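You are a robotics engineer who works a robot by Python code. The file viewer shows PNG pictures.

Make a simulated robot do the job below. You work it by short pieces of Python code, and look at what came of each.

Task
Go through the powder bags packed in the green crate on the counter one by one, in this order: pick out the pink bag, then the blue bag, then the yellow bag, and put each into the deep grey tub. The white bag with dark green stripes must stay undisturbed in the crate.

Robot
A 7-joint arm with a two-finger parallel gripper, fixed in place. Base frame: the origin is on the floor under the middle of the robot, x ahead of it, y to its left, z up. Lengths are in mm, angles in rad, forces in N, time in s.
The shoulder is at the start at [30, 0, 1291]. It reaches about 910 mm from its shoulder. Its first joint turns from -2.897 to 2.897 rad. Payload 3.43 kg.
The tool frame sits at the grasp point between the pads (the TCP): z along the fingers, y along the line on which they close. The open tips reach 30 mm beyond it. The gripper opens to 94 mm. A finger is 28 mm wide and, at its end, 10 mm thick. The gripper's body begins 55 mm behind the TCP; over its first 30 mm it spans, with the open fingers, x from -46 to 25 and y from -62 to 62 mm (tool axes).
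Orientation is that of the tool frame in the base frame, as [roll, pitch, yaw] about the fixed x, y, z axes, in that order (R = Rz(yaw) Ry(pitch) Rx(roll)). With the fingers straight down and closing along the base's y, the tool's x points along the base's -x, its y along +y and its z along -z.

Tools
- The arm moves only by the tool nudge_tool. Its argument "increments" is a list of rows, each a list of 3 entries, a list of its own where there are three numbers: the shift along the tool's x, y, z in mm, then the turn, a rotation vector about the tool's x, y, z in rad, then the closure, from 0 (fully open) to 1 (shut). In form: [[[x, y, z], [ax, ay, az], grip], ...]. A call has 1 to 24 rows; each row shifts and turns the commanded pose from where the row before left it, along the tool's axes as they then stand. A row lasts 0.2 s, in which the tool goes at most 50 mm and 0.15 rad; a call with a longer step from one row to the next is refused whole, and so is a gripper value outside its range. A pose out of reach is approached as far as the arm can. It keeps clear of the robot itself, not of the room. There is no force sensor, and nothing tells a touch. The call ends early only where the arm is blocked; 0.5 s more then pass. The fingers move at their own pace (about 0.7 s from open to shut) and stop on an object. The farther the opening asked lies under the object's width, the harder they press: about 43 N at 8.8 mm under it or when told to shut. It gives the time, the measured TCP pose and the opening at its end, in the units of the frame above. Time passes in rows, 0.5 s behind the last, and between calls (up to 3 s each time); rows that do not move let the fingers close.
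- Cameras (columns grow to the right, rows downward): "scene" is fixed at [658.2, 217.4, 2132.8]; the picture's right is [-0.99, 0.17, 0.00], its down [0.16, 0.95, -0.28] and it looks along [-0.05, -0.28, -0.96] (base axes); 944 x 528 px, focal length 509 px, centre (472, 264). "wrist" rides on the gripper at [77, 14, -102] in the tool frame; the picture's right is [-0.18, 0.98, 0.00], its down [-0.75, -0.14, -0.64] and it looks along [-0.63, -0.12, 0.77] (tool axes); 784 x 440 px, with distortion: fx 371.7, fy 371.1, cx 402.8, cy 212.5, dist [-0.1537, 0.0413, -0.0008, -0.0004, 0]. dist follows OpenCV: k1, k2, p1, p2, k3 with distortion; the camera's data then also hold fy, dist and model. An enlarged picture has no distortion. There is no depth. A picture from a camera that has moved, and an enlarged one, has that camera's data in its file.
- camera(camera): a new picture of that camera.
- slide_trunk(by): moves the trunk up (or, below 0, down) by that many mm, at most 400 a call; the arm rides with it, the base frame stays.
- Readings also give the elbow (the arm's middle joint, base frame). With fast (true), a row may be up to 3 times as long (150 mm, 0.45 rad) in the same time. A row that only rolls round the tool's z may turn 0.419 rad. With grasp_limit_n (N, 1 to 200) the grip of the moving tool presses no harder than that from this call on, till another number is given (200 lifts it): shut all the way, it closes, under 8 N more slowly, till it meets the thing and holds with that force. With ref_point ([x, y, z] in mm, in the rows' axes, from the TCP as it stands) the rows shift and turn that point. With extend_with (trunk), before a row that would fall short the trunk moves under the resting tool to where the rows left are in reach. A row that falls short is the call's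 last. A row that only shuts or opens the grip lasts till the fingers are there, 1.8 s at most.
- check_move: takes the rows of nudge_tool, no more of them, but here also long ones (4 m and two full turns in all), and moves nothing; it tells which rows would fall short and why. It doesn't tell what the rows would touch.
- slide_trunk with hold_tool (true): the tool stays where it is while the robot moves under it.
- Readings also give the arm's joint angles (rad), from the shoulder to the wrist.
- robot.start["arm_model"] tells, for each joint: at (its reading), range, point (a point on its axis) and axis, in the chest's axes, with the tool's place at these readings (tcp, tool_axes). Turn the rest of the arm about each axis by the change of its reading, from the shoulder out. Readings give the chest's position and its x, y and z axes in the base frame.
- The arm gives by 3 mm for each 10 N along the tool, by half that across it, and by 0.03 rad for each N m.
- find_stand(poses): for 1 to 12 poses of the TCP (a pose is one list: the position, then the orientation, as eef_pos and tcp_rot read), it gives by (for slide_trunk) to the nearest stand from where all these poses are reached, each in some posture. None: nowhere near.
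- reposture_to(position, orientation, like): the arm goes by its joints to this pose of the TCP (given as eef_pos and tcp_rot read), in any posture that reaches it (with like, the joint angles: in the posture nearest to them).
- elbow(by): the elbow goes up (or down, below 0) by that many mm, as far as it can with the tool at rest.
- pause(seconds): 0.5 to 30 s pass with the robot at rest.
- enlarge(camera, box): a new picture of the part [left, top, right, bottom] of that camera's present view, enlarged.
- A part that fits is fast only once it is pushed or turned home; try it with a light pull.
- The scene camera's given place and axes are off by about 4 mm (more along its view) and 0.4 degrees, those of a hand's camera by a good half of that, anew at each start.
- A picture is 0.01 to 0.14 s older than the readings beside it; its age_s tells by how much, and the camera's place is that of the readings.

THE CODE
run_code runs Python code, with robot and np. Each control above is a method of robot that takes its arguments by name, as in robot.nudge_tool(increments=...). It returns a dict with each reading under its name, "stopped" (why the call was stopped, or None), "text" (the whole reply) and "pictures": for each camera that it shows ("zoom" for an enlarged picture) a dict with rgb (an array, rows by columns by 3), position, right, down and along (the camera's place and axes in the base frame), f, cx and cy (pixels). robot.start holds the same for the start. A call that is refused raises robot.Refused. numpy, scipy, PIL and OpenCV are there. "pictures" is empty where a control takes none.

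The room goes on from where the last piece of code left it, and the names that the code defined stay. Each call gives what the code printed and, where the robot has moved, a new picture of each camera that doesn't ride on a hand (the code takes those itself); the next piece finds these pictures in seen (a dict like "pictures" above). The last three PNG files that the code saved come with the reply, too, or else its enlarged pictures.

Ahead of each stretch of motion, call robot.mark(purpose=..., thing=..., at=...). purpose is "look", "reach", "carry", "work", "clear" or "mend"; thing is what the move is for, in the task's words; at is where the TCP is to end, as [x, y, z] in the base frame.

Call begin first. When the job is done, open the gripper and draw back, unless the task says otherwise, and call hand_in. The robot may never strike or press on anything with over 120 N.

Request:
begin()

```text
The code runs in /workdir/runs/start0.
clock: 0.0
eef_pos: [325.3, -300.6, 1432.3]
tcp_rot: [-3.141, 0.0, 3.141]
finger_gap: 94.0
joint angles: [0.695, 0.127, -0.11, 1.581, 0.014, 1.433, -0.806]
elbow: [89.3, -58.6, 1648.1]
trunk travel left (down, up): [-300.0, 290.0]
chest position: [0.8, 0.1, 1288.8]
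chest axes: [[1.0, -0.0002, -0.0001], [0.0002, 1.0, 0.0001], [0.0001, -0.0001, 1.0]]
at 0 s; pictures: scene
```

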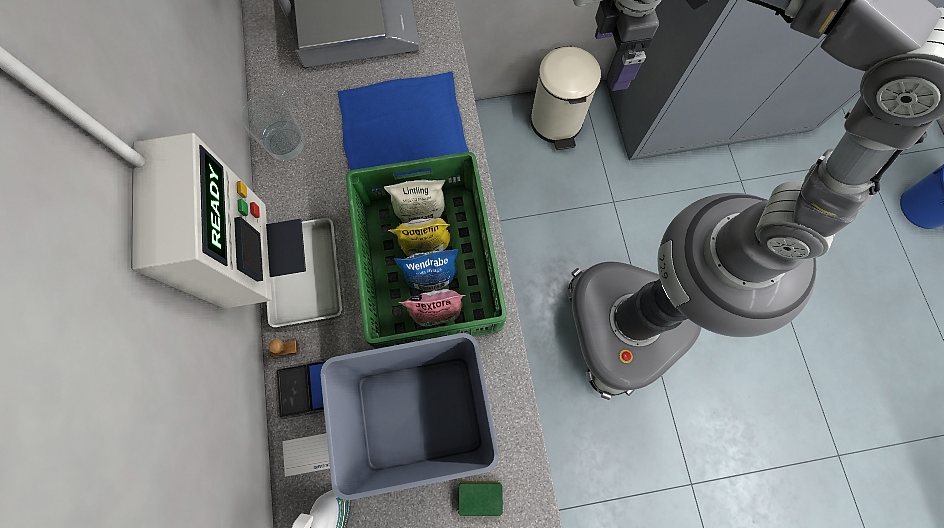

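```python
print({k:(v if k!='pictures' else list(v.keys())) for k,v in robot.start.items()})
s=robot.start['pictures']['scene']
print({k:v for k,v in s.items() if k!='rgb'})
r=robot.enlarge(camera='scene',box=[330,140,530,360])
print({k:v for k,v in r['pictures']['zoom'].items() if k!='rgb'}, r['pictures']['zoom']['rgb'].shape)
z1=r['pictures']['zoom']
r=robot.enlarge(camera='scene',box=[370,165,490,335])
z2=r['pictures']['zoom']
r=robot.camera(camera='wrist')
w0=r['pictures']['wrist']
print({k:v for k,v in w0.items() if k!='rgb'})
from PIL import Image
Image.fromarray(z1['rgb']).save('z1.png');Image.fromarray(z2['rgb']).save('z2.png');Image.fromarray(w0['rgb']).save('w0.png')
```

```text
{'stopped': None, 'text': 'clock: 0.0\neef_pos: [325.3, -300.6, 1432.3]\ntcp_rot: [-3.141, 0.0, 3.141]\nfinger_gap: 94.0\njoint angles: [0.695, 0.127, -0.11, 1.581, 0.014, 1.433, -0.806]\nelbow: [89.3, -58.6, 1648.1]\ntrunk travel left (down, up): [-300.0, 290.0]\nchest position: [0.8, 0.1, 1288.8]\nchest axes: [[1.0, -0.0002, -0.0001], [0.0002, 1.0, 0.0001], [0.0001, -0.0001, 1.0]]', 'clock': 0.0, 'eef_pos': [325.3, -300.6, 1432.3], 'tcp_rot': [-3.141, 0.0, 3.141], 'finger_gap': 94.0, 'joint angles': [0.695, 0.127, -0.11, 1.581, 0.014, 1.433, -0.806], 'elbow': [89.3, -58.6, 1648.1], 'trunk travel left (down, up)': [-300.0, 290.0], 'chest position': [0.8, 0.1, 1288.8], 'chest axes': [[1.0, -0.0002, -0.0001], [0.0002, 1.0, 0.0001], [0.0001, -0.0001, 1.0]], 'pictures': ['scene', 'wrist'], 'arm_model': {'at': [0.69534, 0.12776, -0.10996, 1.58179, 0.01414, 1.43274, -0.80617], 'range': [[-2.86234, 2.86234], [-1.46608, 2.05949], [-2.56563, 2.56563], [0.03491, 2.56563], [-2.86234, 2.86234], [-2.00713, 2.00713], [-3.00197, 3.00197]], 'point': [[29.8, 0.1, -165.4], [29.8, 0.1, 0.2], [40.5, -8.8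, 108.6], [91.2, -56.4, 356.5], [168.8, -136.6, 378.9], [325.5, -300.0, 347.5], [325.5, -300.0, 277.5]], 'axis': [[0.0001, -0.0001, -1.0], [0.6406, 0.7678, 0.0], [0.0977, -0.0816, 0.9919], [0.7204, 0.6935, -0.014], [0.6856, -0.7149, -0.1374], [0.7218, 0.6921, 0.0001], [0.0002, -0.0001, -1.0]], 'slides': [False, False, False, False, False, False, False], 'tcp': [325.5, -300.0, 142.5], 'tool_axes': [[-1.0, 0.0003, -0.0002], [0.0003, 1.0, -0.0001], [0.0002, -0.0001, -1.0]]}}
{'position': array([ 658.2,  217.4, 2132.8]), 'right': array([-0.9856,  0.1691,  0.    ]), 'down': array([ 0.1622,  0.9454, -0.2826]), 'along': array([-0.0478, -0.2786, -0.9592]), 'f': 509.4, 'cx': 472.0, 'cy': 264.0, 'age_s': 0.019}
{'position': array([ 658.2,  217.4, 2132.8]), 'right': array([-0.9856,  0.1691,  0.    ]), 'down': array([ 0.1622,  0.9454, -0.2826]), 'along': array([-0.0478, -0.2786, -0.9592]), 'f': 1222.5, 'cx': 572.8, 'cy': 297.6, 'age_s': 0.019} (528, 944, 3)
{'position': array([ 248.5, -284.9, 1534.3]), 'right': array([ 1.853e-01,  9.827e-01, -3.000e-04]), 'down': array([ 0.7533, -0.1418,  0.6422]), 'along': array([ 0.631 , -0.1193, -0.7666]), 'f': 371.7, 'cx': 402.8, 'cy': 212.5, 'fy': 371.1, 'dist': array([-0.1537,  0.0413, -0.0008, -0.0004,  0.    ]), 'model': 'radial', 'age_s': 0.045}
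at 0 s; pictures: z1.png, z2.png, w0.png
```

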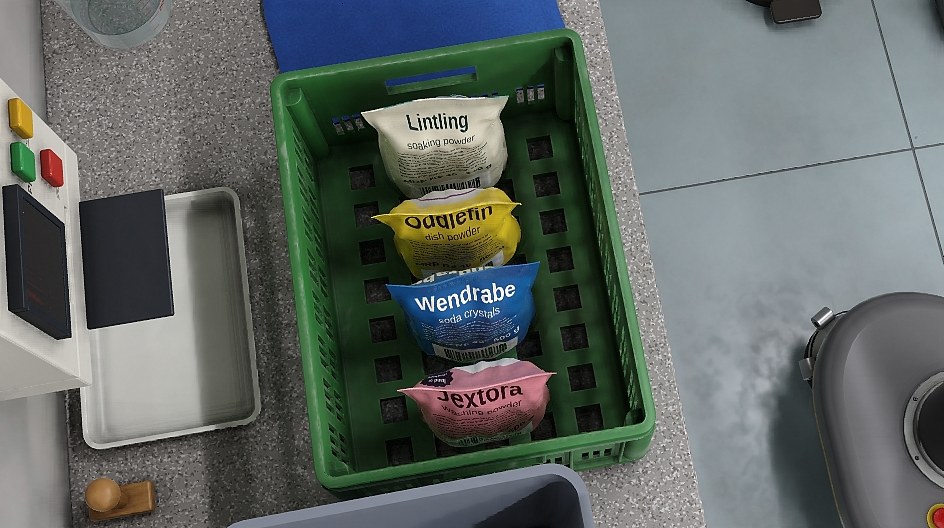

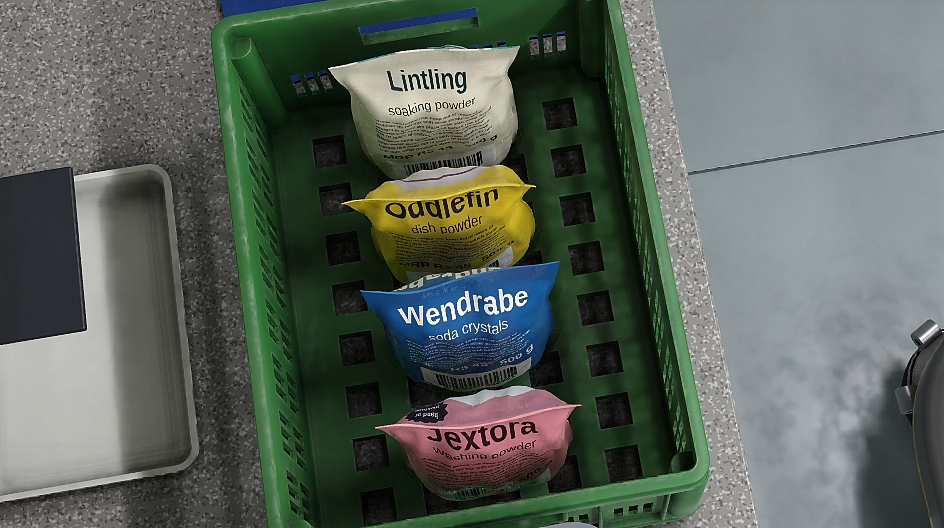

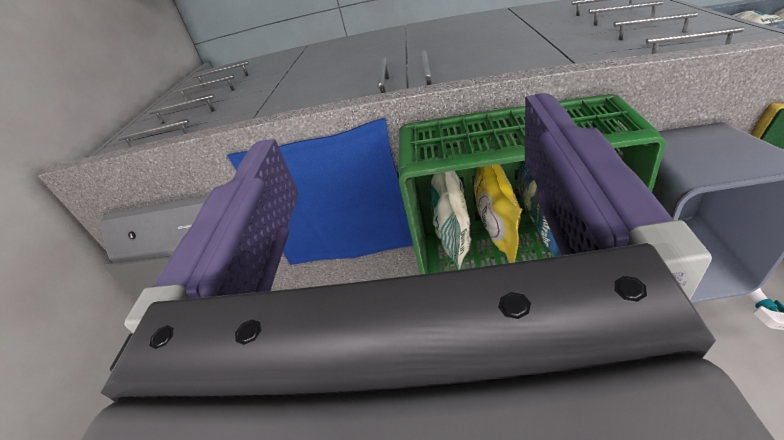

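```python
r=robot.enlarge(camera='wrist',box=[380,80,680,290])
wz1=r['pictures']['zoom']
print({k:v for k,v in wz1.items() if k!='rgb'}, wz1['rgb'].shape)
r=robot.enlarge(camera='wrist',box=[600,90,784,320])
wz2=r['pictures']['zoom']
print({k:v for k,v in wz2.items() if k!='rgb'}, wz2['rgb'].shape)
r=robot.enlarge(camera='scene',box=[300,310,520,520])
z3=r['pictures']['zoom']
print({k:v for k,v in z3.items() if k!='rgb'})
print({k:v for k,v in z2.items() if k!='rgb'})
Image.fromarray(wz1['rgb']).resize((1568,880),Image.LANCZOS).save('a.png');Image.fromarray(wz2['rgb']).resize((1568,880),Image.LANCZOS).save('b.png');Image.fromarray(z3['rgb']).save('c.png')
```

```text
{'position': array([ 248.5, -284.9, 1534.3]), 'right': array([ 1.853e-01,  9.827e-01, -3.000e-04]), 'down': array([ 0.7533, -0.1418,  0.6422]), 'along': array([ 0.631 , -0.1193, -0.7666]), 'f': 707.6, 'cx': 120.5, 'cy': 280.2, 'age_s': 0.045} (443, 784, 3)
{'position': array([ 248.5, -284.9, 1534.3]), 'right': array([ 1.853e-01,  9.827e-01, -3.000e-04]), 'down': array([ 0.7533, -0.1418,  0.6422]), 'along': array([ 0.631 , -0.1193, -0.7666]), 'f': 615.2, 'cx': -1.2, 'cy': 235.1, 'age_s': 0.045} (443, 784, 3)
{'position': array([ 658.2,  217.4, 2132.8]), 'right': array([-0.9856,  0.1691,  0.    ]), 'down': array([ 0.1622,  0.9454, -0.2826]), 'along': array([-0.0478, -0.2786, -0.9592]), 'f': 1280.7, 'cx': 627.9, 'cy': -115.7, 'age_s': 0.019}
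{'position': array([ 658.2,  217.4, 2132.8]), 'right': array([-0.9856,  0.1691,  0.    ]), 'down': array([ 0.1622,  0.9454, -0.2826]), 'along': array([-0.0478, -0.2786, -0.9592]), 'f': 1582.0, 'cx': 602.4, 'cy': 307.5, 'age_s': 0.019}
at 0 s; pictures: a.png, b.png, c.png
```

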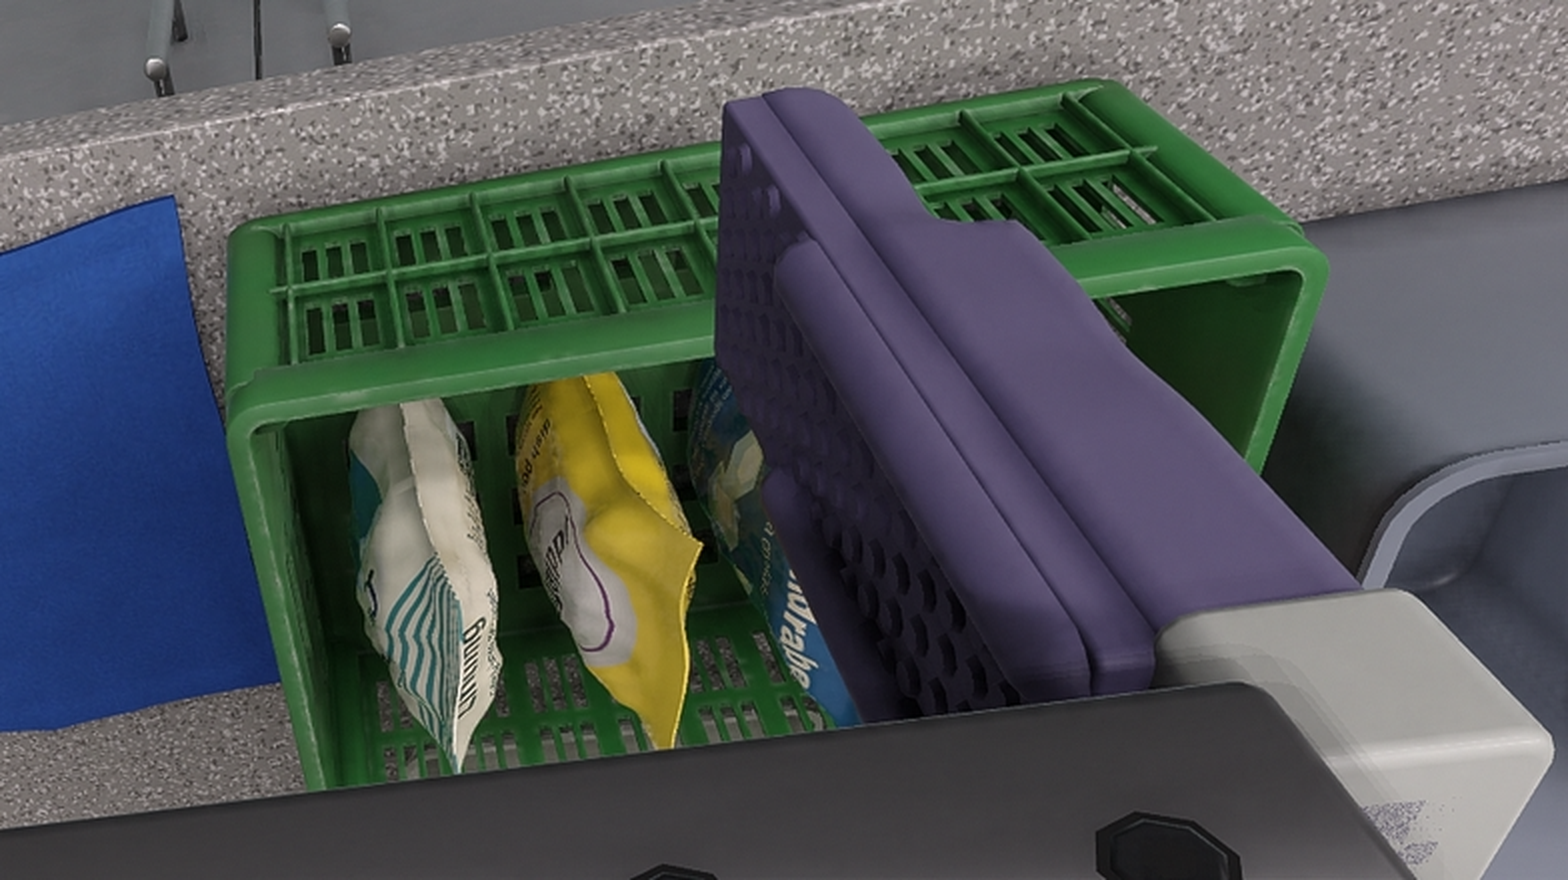

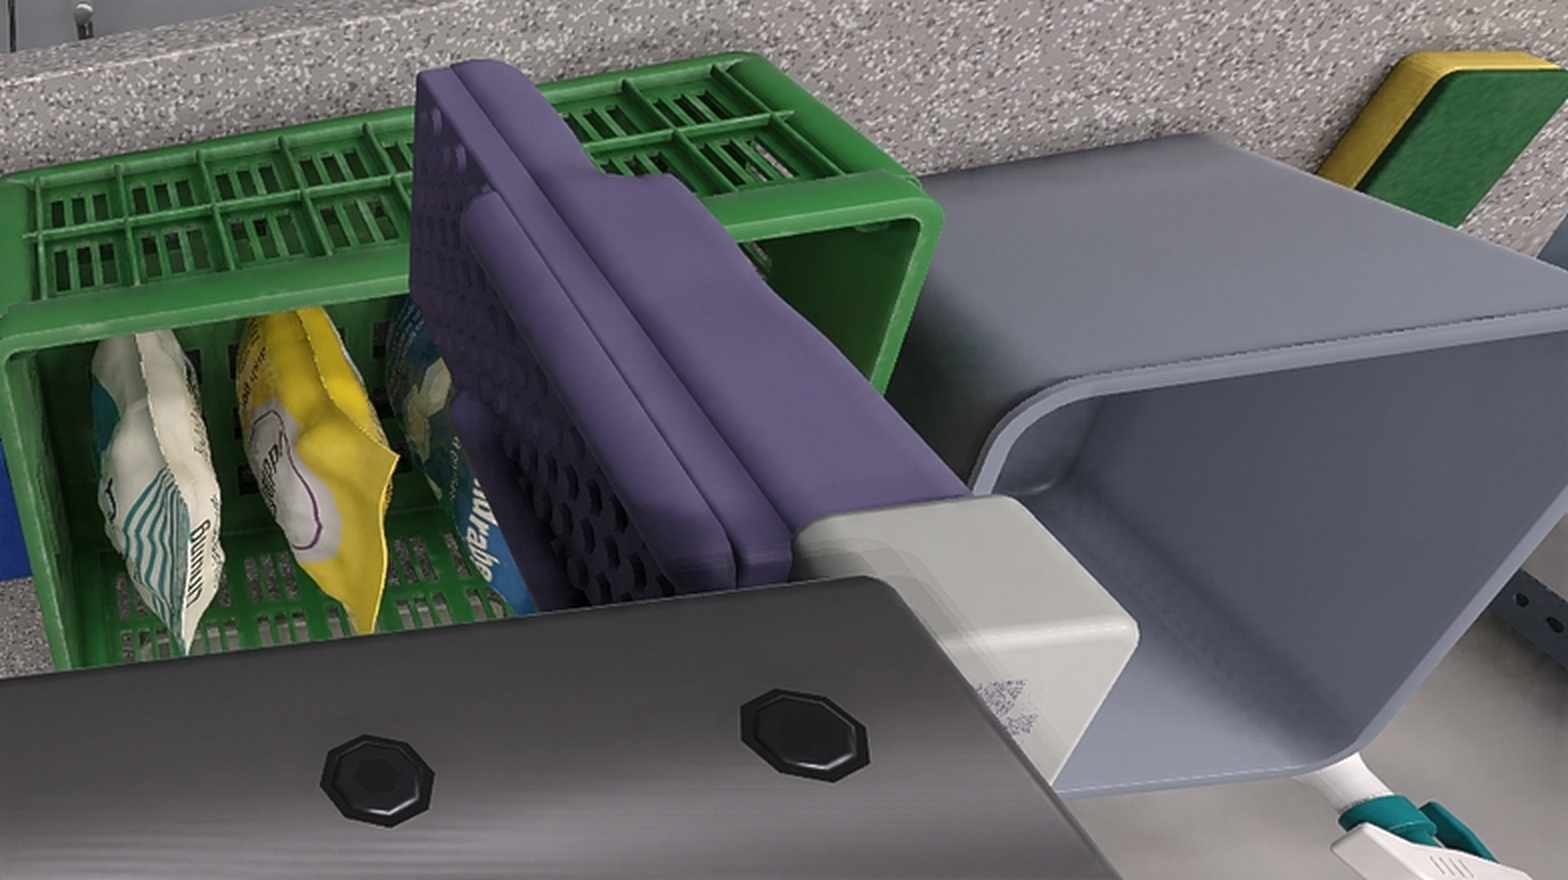

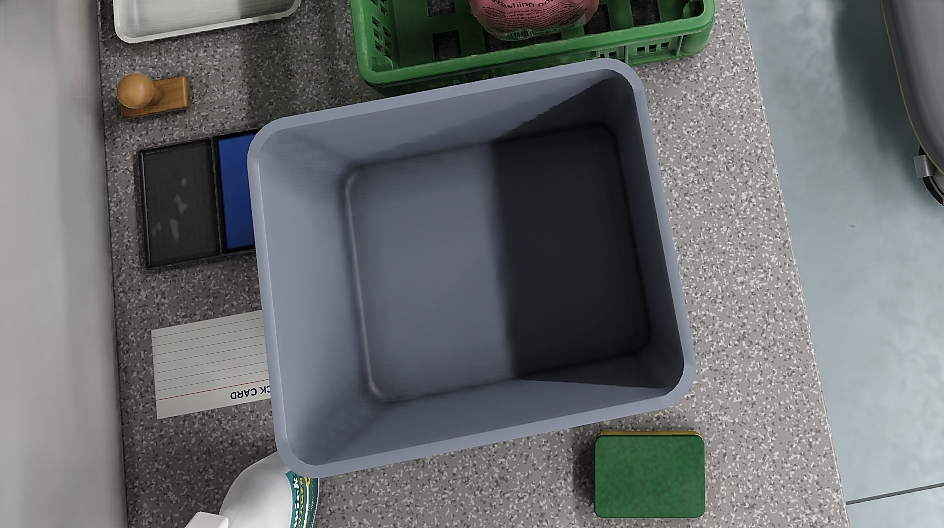

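```python
import cv2
def ray(p,u,v):
    if 'dist' in p and p.get('dist') is not None:
        K=np.array([[p['f'],0,p['cx']],[0,p.get('fy',p['f']),p['cy']],[0,0,1]])
        x,y=cv2.undistortPoints(np.array([[[u,v]]],float),K,np.array(p['dist']))[0,0]
    else:
        x=(u-p['cx'])/p['f'];y=(v-p['cy'])/p['f']
    d=p['right']*x+p['down']*y+p['along']
    return np.array(p['position'],float),d/np.linalg.norm(d)
def tri(*rs):
    A=np.zeros((3,3));b=np.zeros(3)
    for o,d in rs:
        M=np.eye(3)-np.outer(d,d);A+=M;b+=M@o
    X=np.linalg.solve(A,b)
    return X.round(1),[round(float(np.linalg.norm(np.cross(X-o,d))),1) for o,d in rs]
def atz(p,u,v,z):
    o,d=ray(p,u,v);return (o+d*(z-o[2])/d[2]).round(1)
def proj(p,X):
    q=np.array(X,float)-p['position'];x=q@p['right']/(q@p['along']);y=q@p['down']/(q@p['along'])
    if p.get('dist') is not None:
        k1,k2,p1,p2,k3=p['dist'];r2=x*x+y*y;k=1+k1*r2+k2*r2*r2
        x,y=x*k+2*p1*x*y+p2*(r2+2*x*x),y*k+p1*(r2+2*y*y)+2*p2*x*y
    return np.array([p['f']*x+p['cx'],p.get('fy',p['f'])*y+p['cy']])
A=lambda u,v:ray(wz1,u/2,v/1.9865)
B=lambda u,v:ray(wz2,u/2,v/1.9865)
print('yellow near',tri(ray(z2,537,186),A(701,543)))
print('yellow far',tri(ray(z2,343,203),A(668,752)))
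print('white near',tri(ray(z2,520,46),A(455,592)))
print('white far',tri(ray(z2,329,68),A(459,774)))
print('crate rim near -y',tri(ray(z1,577,35),A(234,428)))
print('crate rim near +y',tri(ray(z1,651,428),A(1322,260)))
print('tub rim near -y',tri(ray(z3,633,68),B(1012,408)))
print('tub rim far +y',tri(ray(z3,290,468),B(1345,762)))
print('cloth corner',tri(ray(s,452.5,72),ray(w0,228,155)),tri(ray(s,338,91),ray(w0,288,263)))
print('sponge',tri(ray(z3,703,437),B(1452,72)))
```

```text
yellow near (array([ 634.9, -174.1, 1100.5]), [3.2, 3.2])
yellow far (array([ 769.6, -185.8, 1092.3]), [5.1, 5.1])
white near (array([ 630.5, -273.6, 1114.9]), [3.9, 3.9])
white far (array([ 765.6, -284.7, 1095.9]), [8.0, 8.0])
crate rim near -y (array([ 557.4, -346.2, 1080.1]), [0.1, 0.1])
crate rim near +y (array([ 556.7,   42.6, 1084.7]), [3.2, 3.2])
tub rim near -y (array([ 630.4,   73.2, 1125.6]), [1.2, 1.2])
tub rim far +y (array([ 918.6,  318.9, 1132.6]), [3.6, 3.6])
cloth corner (array([ 555.1, -707.4,  900.2]), [1.9, 1.9]) (array([ 881.6, -703.1,  900.4]), [0.7, 0.7])
sponge (array([617.2, 371.8, 944.8]), [2.3, 2.3])
at 0 s; pictures: none, as the robot has not moved
```

```python
for n,a,b in [('pink',(376,428),(581,405)),('blue',(360,292),(560,262)),('yellow',(343,203),(537,186)),('white',(329,68),(520,46))]:
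    for z in (1090,1105):
        P,Q=atz(z2,*a,z),atz(z2,*b,z);print(n,z,P,Q,(P+Q)/2,np.linalg.norm(P-Q).round(1),np.degrees(np.arctan2(*(P-Q)[1::-1])).round(1))
print('tub rim',[atz(z3,u,v,1128) for u,v in [(245,128),(636,52),(700,396),(283,482)]])
print('tub floor',[atz(z3,u,v,905) for u,v in [(342,170),(612,122),(655,348),(372,402)]])
print('crate rim',[atz(z1,u,v,1081) for u,v in [(268,76),(580,27),(658,432),(318,490)]])
r=robot.enlarge(camera='scene',box=[385,240,480,335]);z4=r['pictures']['zoom']
Image.fromarray(z4['rgb']).resize((1888,1056),Image.LANCZOS).save('a.png')
print({k:v for k,v in z4.items() if k!='rgb'})
```

```text
pink 1090 [ 770.5  -28.  1090. ] [ 632.1  -20.3 1090. ] [ 701.3   -24.15 1090.  ] 138.6 -3.2
pink 1105 [ 768.9  -24.5 1105. ] [ 632.4  -16.9 1105. ] [ 700.65  -20.7  1105.  ] 136.7 -3.2
blue 1090 [ 769.  -124.7 1090. ] [ 629.6 -122.9 1090. ] [ 699.3 -123.8 1090. ] 139.4 -0.7
blue 1105 [ 767.4 -119.8 1105. ] [ 630. -118. 1105.] [ 698.7 -118.9 1105. ] 137.4 -0.8
yellow 1090 [ 772.5 -191.5 1090. ] [ 636.5 -181.  1090. ] [ 704.5  -186.25 1090.  ] 136.4 -4.4
yellow 1105 [ 770.9 -185.6 1105. ] [ 636.8 -175.3 1105. ] [ 703.85 -180.45 1105.  ] 134.5 -4.4
white 1090 [ 769.7 -295.7 1090. ] [ 631.6 -289.6 1090. ] [ 700.65 -292.65 1090.  ] 138.2 -2.5
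white 1105 [ 768.1 -288.4 1105. ] [ 632.  -282.3 1105. ] [ 700.05 -285.35 1105.  ] 136.2 -2.6
tub rim [array([ 933.7,   69.3, 1128. ]), array([ 625.1,   62.3, 1128. ]), array([ 622.1,  319.2, 1128. ]), array([ 928.3,  325.2, 1128. ])]
tub floor [array([908.5,  90.7, 905. ]), array([651.6,  89.7, 905. ]), array([646.7, 295.2, 905. ]), array([903.8, 297.2, 905. ])]
crate rim [array([ 853.4, -352.7, 1081. ]), array([ 553.2, -353.7, 1081. ]), array([ 553.4,   44.4, 1081. ]), array([ 850.1,   44.4, 1081. ])]
{'position': array([ 658.2,  217.4, 2132.8]), 'right': array([-0.9856,  0.1691,  0.    ]), 'down': array([ 0.1622,  0.9454, -0.2826]), 'along': array([-0.0478, -0.2786, -0.9592]), 'f': 2831.0, 'cx': 691.5, 'cy': 133.4, 'age_s': 0.019}
at 0 s; pictures: a.png
```

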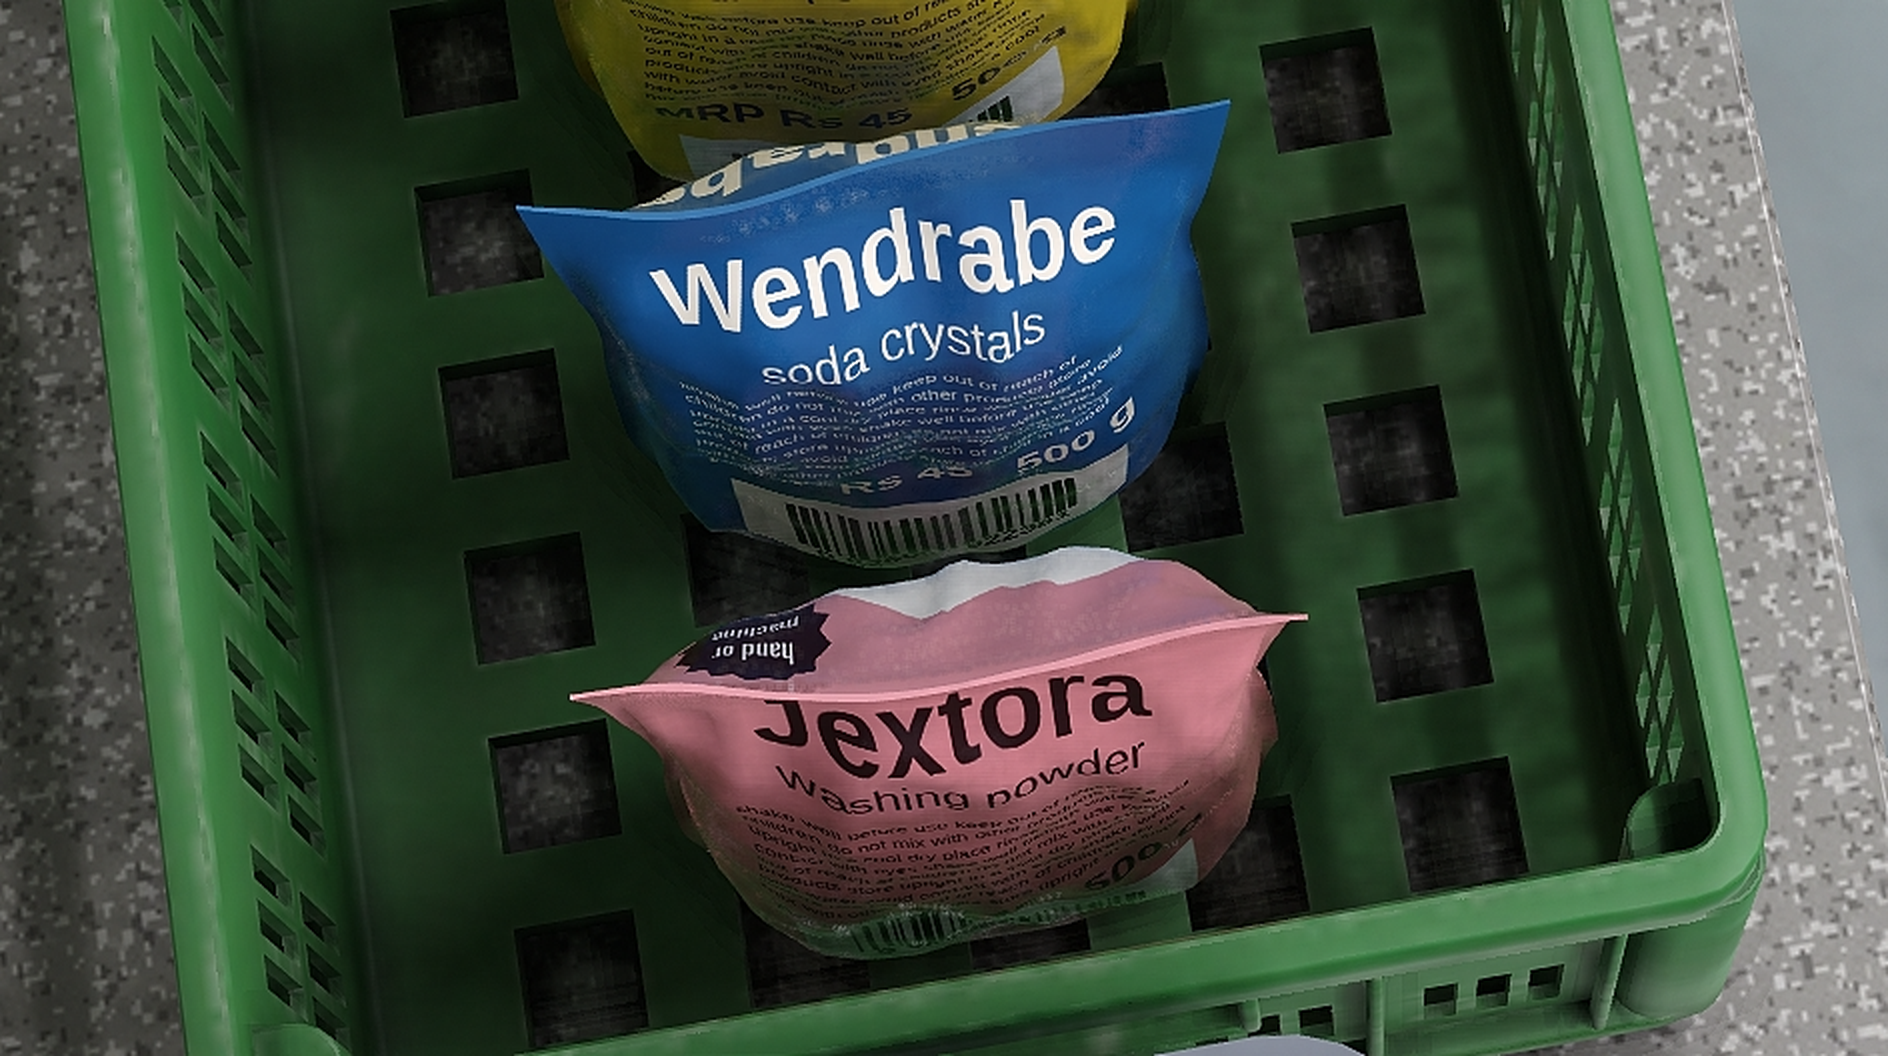

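```python
from scipy.spatial.transform import Rotation as Ro, Slerp
def Rof(rpy): return Ro.from_euler('xyz',rpy)
def Rdown(yaw=0,tiltx=0):
    return Ro.from_rotvec([tiltx,0,0])*Ro.from_euler('z',yaw)*Ro.from_matrix(np.diag([-1.,1,-1]))
st={'p':np.array(robot.start['eef_pos'],float),'R':Rof(robot.start['tcp_rot']),'g':0.0}
def G(gap): return float(np.clip(1-gap/94,0,1))
def path(pts,rad=40):
    pts=[np.array(p,float) for p in pts];out=[pts[0]]
    for i in range(1,len(pts)-1):
        a,b,c=pts[i-1],pts[i],pts[i+1]
        r=rad[i-1] if hasattr(rad,'__len__') else rad
        la,lc=np.linalg.norm(a-b),np.linalg.norm(c-b)
        ra=min(r,la*(0.5 if i>1 else 0.95));rc=min(r,lc*(0.5 if i<len(pts)-2 else 0.95))
        p0=b+(a-b)/la*ra;p2=b+(c-b)/lc*rc
        for t in np.linspace(0,1,20): out.append((1-t)**2*p0+2*t*(1-t)*b+t*t*p2)
    out.append(pts[-1]);out=np.array(out)
    L=np.r_[0,np.cumsum(np.linalg.norm(np.diff(out,axis=0),axis=1))]
    return out,L
def plan(wps,R=None,g=None,v=42,acc=14,rad=40,rspan=(0,1),gspan=(0,1),nmin=1):
    P,L=path([st['p']]+list(wps),rad);T=L[-1]
    R=st['R'] if R is None else R;g=st['g'] if g is None else g
    ang=(st['R'].inv()*R).magnitude()
    n=nmin
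    while True:
        w=np.array([min(v,acc*(i+0.7),acc*(n-i-0.3)) for i in range(n)])
        if w.sum()>=T:
            fr=np.cumsum(w)/w.sum()
            rf=np.clip((fr-rspan[0])/(rspan[1]-rspan[0]),0,1)
            if np.max(np.diff(np.r_[0,rf]))*ang<0.14: break
        n+=1
    sl=Slerp([0,1],Ro.concatenate([st['R'],R]))
    rows=[];p0=st['p'];R0=st['R']
    for f,q in zip(fr,rf):
        p=np.array([np.interp(f*T,L,P[:,k]) for k in range(3)]);R1=sl(float(q))
        gg=st['g']+(g-st['g'])*float(np.clip((f-gspan[0])/(gspan[1]-gspan[0]),0,1))
        rows.append([R0.inv().apply(p-p0).round(3).tolist(),(R0.inv()*R1).as_rotvec().round(5).tolist(),round(gg,4)])
        p0,R0=p,R1
    return rows,p0,R0,g
def show(r):
    print('stopped',r['stopped'],'pos',r['eef_pos'],'rot',r['tcp_rot'],'gap',r['finger_gap'],'q',r['joint angles'],'t',r['clock'])
def go(wps,R=None,g=None,lim=None,**k):
    rows,p,R,g=plan(wps,R,g,**k)
    assert len(rows)<=24,len(rows)
    kw={} if lim is None else {'grasp_limit_n':lim}
    r=robot.nudge_tool(increments=rows,**kw)
    st.update(p=p,R=R,g=g);print(len(rows),'rows; cmd',p.round(1));show(r)
    return r
def save(p,n,sc=2):
    im=Image.fromarray(p['rgb']);im.resize((im.width*sc,im.height*sc),Image.LANCZOS).save(n)
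rows,_,_,_=plan([[600,-50,1280],[640,-22,1225]],Rdown(-0.05),G(70),rad=80)
print(len(rows));print(robot.check_move(increments=rows)['text'])
robot.mark(purpose='reach',thing='pink bag',at=[640,-22,1225])
r=go([[600,-50,1280],[640,-22,1225]],Rdown(-0.05),G(70),rad=80)
print(r['text'],r['pictures'].keys())
w1=robot.camera(camera='wrist')['pictures']['wrist'];save(w1,'a.png')
```

```text
14
every row is in reach
14 rows; cmd [ 640.  -22. 1225.]
stopped None pos [639.9, -21.2, 1226.8] rot [-3.138, 0.003, 3.092] gap 70.0 q [0.079, 0.785, 0.084, 1.166, -0.068, 1.19, 0.056] t 3.9
clock: 3.9
eef_pos: [639.9, -21.2, 1226.8]
tcp_rot: [-3.138, 0.003, 3.092]
finger_gap: 70.0
joint angles: [0.079, 0.785, 0.084, 1.166, -0.068, 1.19, 0.056]
elbow: [313.0, -19.8, 1525.4]
joints allow a turn about the tool's z of: [3.316, -3.491]
trunk travel left (down, up): [-300.0, 290.0]
chest position: [1.1, 0.2, 1288.8]
chest axes: [[1.0, 0.0, -0.0004], [0.0, 1.0, 0.0], [0.0004, 0.0, 1.0]] dict_keys([])
at 4 s; pictures: scene, a.png
```

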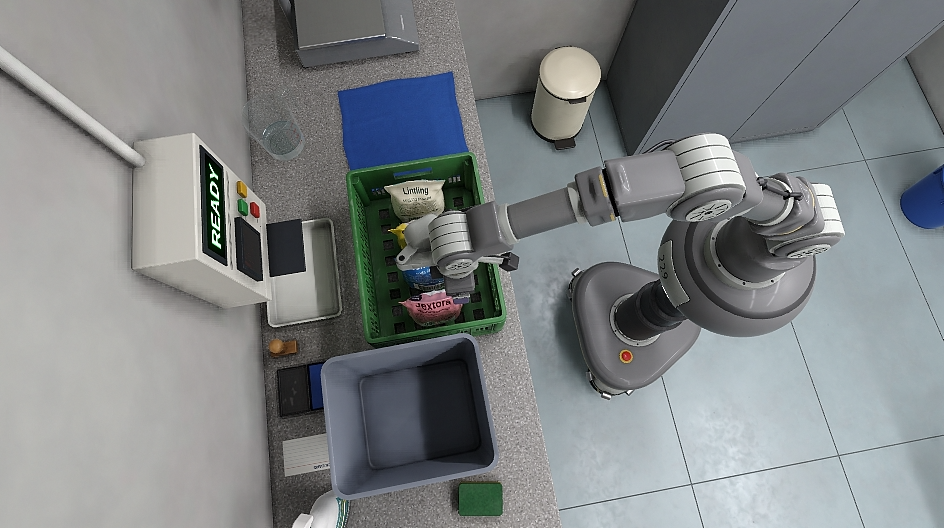

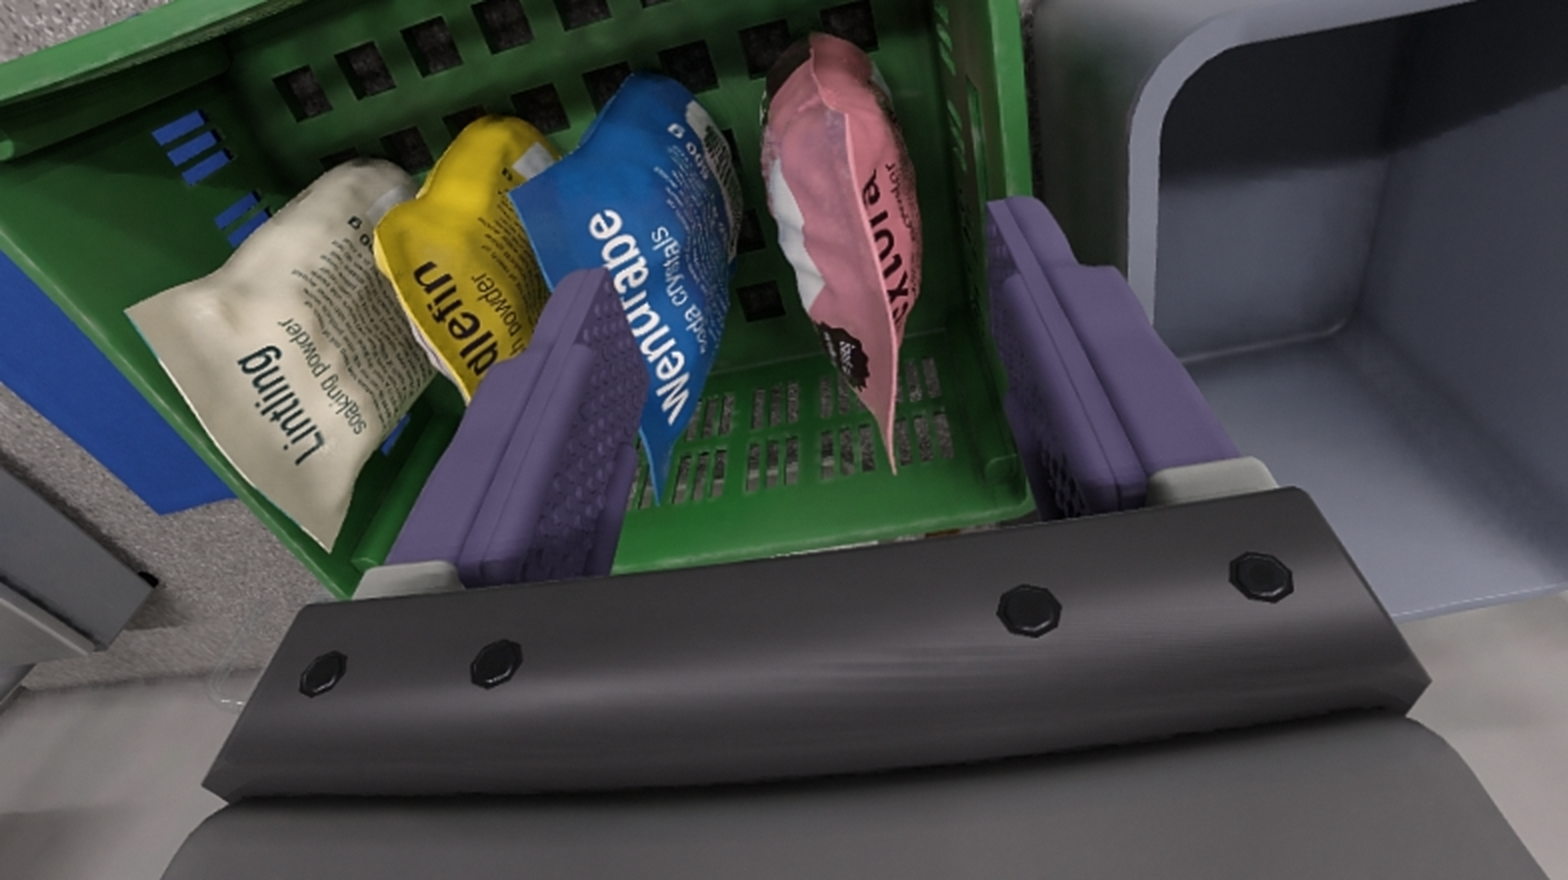

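```python
W=lambda u,v:ray(w1,u/2,v/2)
print('pink near',tri(ray(z4,1307/2,617/2),W(845,113)))
print('pink far',tri(ray(z4,570/2,697/2),W(895,474)))
print('blue near',tri(ray(z4,1231/2,100/2),W(510,192)))
print('blue far',tri(ray(z4,517/2,207/2),W(658,505)))
print('yellow near',tri(ray(z2,537,186),W(375,229)),tri(A(701,543),W(375,229)))
print('white near',tri(ray(z2,520,46),W(125,311)),tri(A(455,592),W(125,311)))
print('white far',tri(ray(z2,329,68),W(331,551)),tri(A(459,774),W(331,551)))
wz3=robot.enlarge(camera='wrist',box=[240,0,540,260])['pictures']['zoom'];save(wz3,'a.png')
print({k:v for k,v in wz3.items() if k!='rgb'})
```

```text
pink near (array([ 630.7,  -11.2, 1114.2]), [3.8, 3.8])
pink far (array([ 767.2,  -19. , 1120.1]), [2.2, 2.2])
blue near (array([ 630. , -119.6, 1101.6]), [0.3, 0.3])
blue far (array([ 766. , -116.5, 1115.5]), [0.7, 0.7])
yellow near (array([ 635.2, -184.6, 1083.6]), [1.5, 1.5]) (array([ 629.4, -172.2, 1102.8]), [0.8, 0.8])
white near (array([ 629. , -279.6, 1114. ]), [3.5, 3.5]) (array([ 623. , -271.1, 1121.2]), [1.0, 1.0])
white far (array([ 766.1, -286.3, 1112.2]), [1.8, 1.8]) (array([ 754. , -279.4, 1111.4]), [9.0, 9.0])
{'position': array([ 563.5,   -3.3, 1328.9]), 'right': array([ 0.2329,  0.9725, -0.0034]), 'down': array([ 0.7451, -0.1762,  0.6433]), 'along': array([ 0.625 , -0.1524, -0.7656]), 'f': 589.5, 'cx': 414.6, 'cy': 365.3, 'age_s': 0.048}
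at 4 s; pictures: a.png
```

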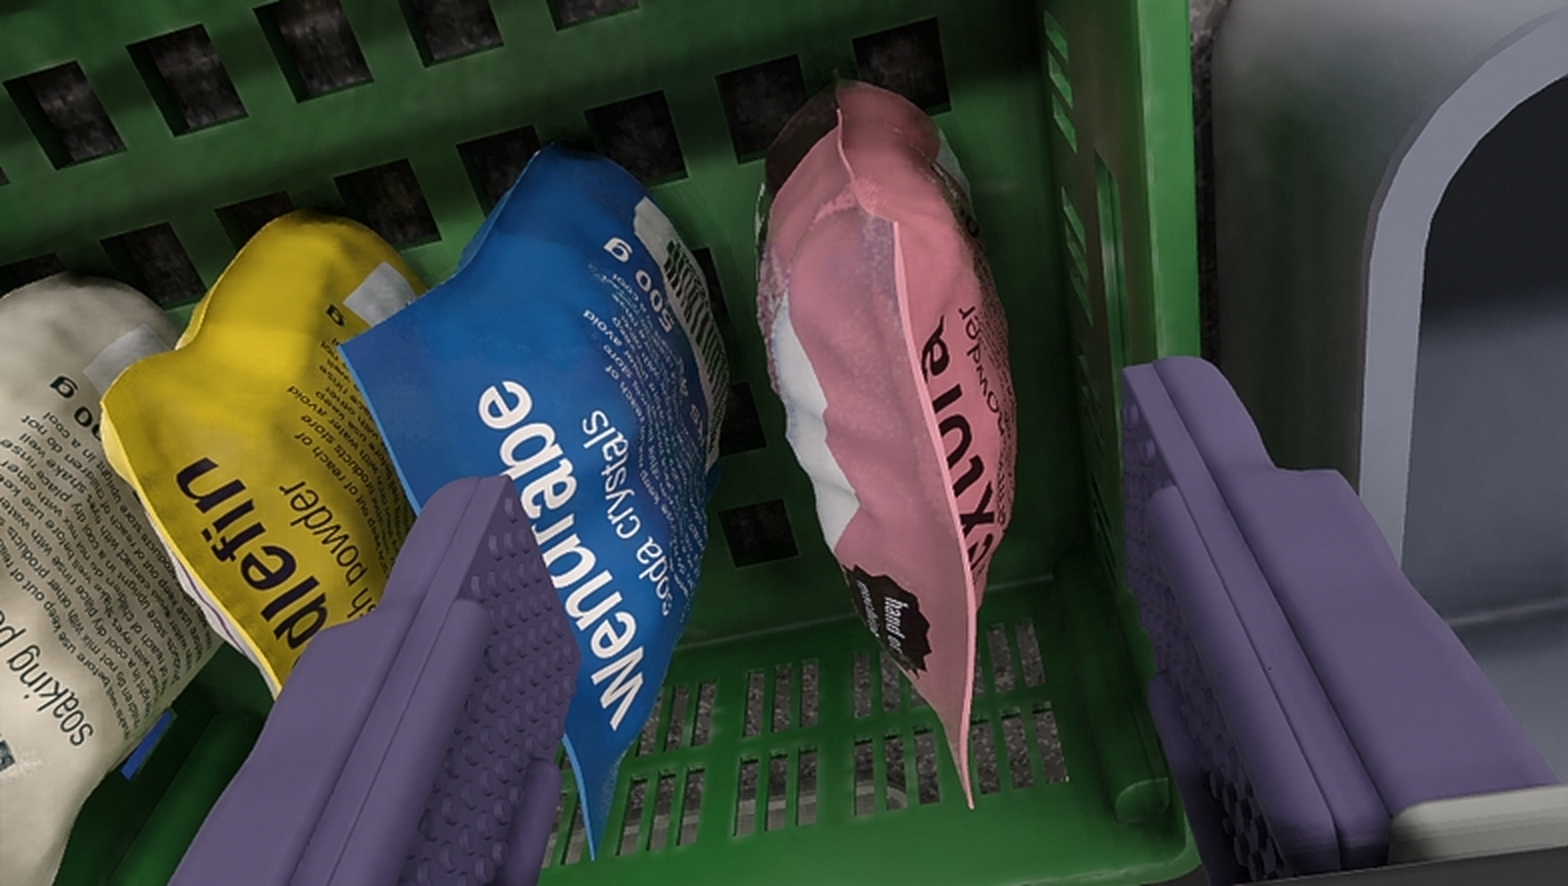

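```python
Z=lambda u,v:ray(z4,u/2,v/2);V=lambda u,v:ray(wz3,u/2,v/2)
print('white notch',tri(Z(921,618),V(860,503)))
print('white left',tri(Z(825,594),V(838,553)))
print('white right',tri(Z(1150,560),V(785,295)))
print('star tip',tri(Z(832,636),V(900,585)))
print('a tail',tri(Z(1151,714),V(943,316)))
print('powder r',tri(Z(1144,752),V(962,306)))
print('seam near',tri(Z(1307,617),V(895,222)),'far',tri(Z(570,697),V(971,808)))
for z in (1105,1115):
  print([atz(wz3,u/2,v/2,z) for u,v in [(895,222),(905,320),(925,410),(950,500),(972,600),(968,720),(971,808)]])
print('blue')
print('W top left',tri(Z(651,271),V(578,712)))
print('e right',tri(Z(1114,243),V(525,385)))
print('s of crystals',tri(Z(1043,330),V(597,412)))
print('g',tri(Z(1128,410),V(615,246)))
print('seam',tri(Z(1231,100),V(339,345)),tri(Z(517,207),V(594,860)))
print('crate inner rim',[atz(wz3,u/2,v/2,1082) for u,v in [(1150,10),(1165,340)]],[atz(wz3,u/2,v/2,1082) for u,v in [(1188,10),(1200,340)]])
print('tub rim',[atz(wz3,u/2,v/2,1128) for u,v in [(1368,260),(1360,500),(1428,260)]])
```

```text
white notch (array([ 703.6,  -32.7, 1075.1]), [3.0, 3.0])
white left (array([ 721.8,  -42.7, 1065.4]), [3.2, 3.2])
white right (array([ 658.2,  -40.8, 1054.7]), [3.9, 3.9])
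star tip (array([ 719.8,  -27.6, 1089.9]), [4.0, 4.0])
a tail (array([ 662.2,   -5.5, 1080. ]), [3.6, 3.6])
powder r (array([ 6.6480e+02, -8.0000e-01,  1.0702e+03]), [3.4, 3.4])
seam near (array([ 630.6,  -11. , 1114.9]), [3.8, 3.8]) far (array([ 767.3,  -19. , 1119.8]), [2.2, 2.2])
[array([ 631.4,   -8. , 1105. ]), array([ 649.6,   -9.7, 1105. ]), array([ 668.5,   -9.4, 1105. ]), array([ 689.8,   -7.9, 1105. ]), array([ 716.1,   -7.3, 1105. ]), array([ 750.8,  -13.8, 1105. ]), array([ 780.6,  -17.8, 1105. ])]
[array([ 628.4,   -7.8, 1115. ]), array([ 645.7,   -9.5, 1115. ]), array([ 663.8,   -9.1, 1115. ]), array([ 684.2,   -7.7, 1115. ]), array([ 709.3,   -7.2, 1115. ]), array([ 742.5,  -13.4, 1115. ]), array([ 770.9,  -17.2, 1115. ])]
blue
W top left (array([ 745.2, -115. , 1079.1]), [3.1, 3.1])
e right (array([ 656.9, -101.4, 1071.5]), [3.0, 3.0])
s of crystals (array([ 673.1,  -91.4, 1056.8]), [2.1, 2.1])
g (array([658.8, -94.1, 975.4]), [2.6, 2.6])
seam (array([ 629.9, -119.9, 1101.4]), [0.1, 0.1]) (array([ 766. , -116.2, 1116. ]), [0.7, 0.7])
crate inner rim [array([ 613.1,   43.5, 1082. ]), array([ 675.5,   42.8, 1082. ])] [array([ 614.7,   50.2, 1082. ]), array([ 677.2,   50.1, 1082. ])]
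tub rim [array([ 648.7,   67.8, 1128. ]), array([ 694.9,   68.7, 1128. ]), array([ 651. ,   77.5, 1128. ])]
at 4 s; pictures: none, as the robot has not moved
```

```python
robot.mark(purpose='reach',thing='pink bag',at=[699,-18,1080])
r=go([[699,-18,1190],[699,-18,1155]],Rdown(-0.05),G(74),rad=35,v=30,acc=12)
w2=robot.camera(camera='wrist')['pictures']['wrist'];save(w2,'a.png')
wz4=robot.enlarge(camera='wrist',box=[270,0,560,290])['pictures']['zoom'];save(wz4,'b.png')
print({k:v for k,v in wz4.items() if k!='rgb'})
```

```text
6 rows; cmd [ 699.  -18. 1155.]
stopped None pos [700.2, -17.3, 1157.5] rot [-3.138, 0.002, 3.092] gap 73.9 q [0.054, 1.082, 0.075, 0.799, -0.073, 1.26, 0.054] t 5.6
{'position': array([6.248e+02, 1.200e+00, 1.258e+03]), 'right': array([ 0.2329,  0.9725, -0.0054]), 'down': array([ 0.7451, -0.1748,  0.6436]), 'along': array([ 0.625 , -0.154 , -0.7653]), 'f': 530.5, 'cx': 372.1, 'cy': 328.4, 'age_s': 0.025}
at 6 s; pictures: scene, a.png, b.png
```

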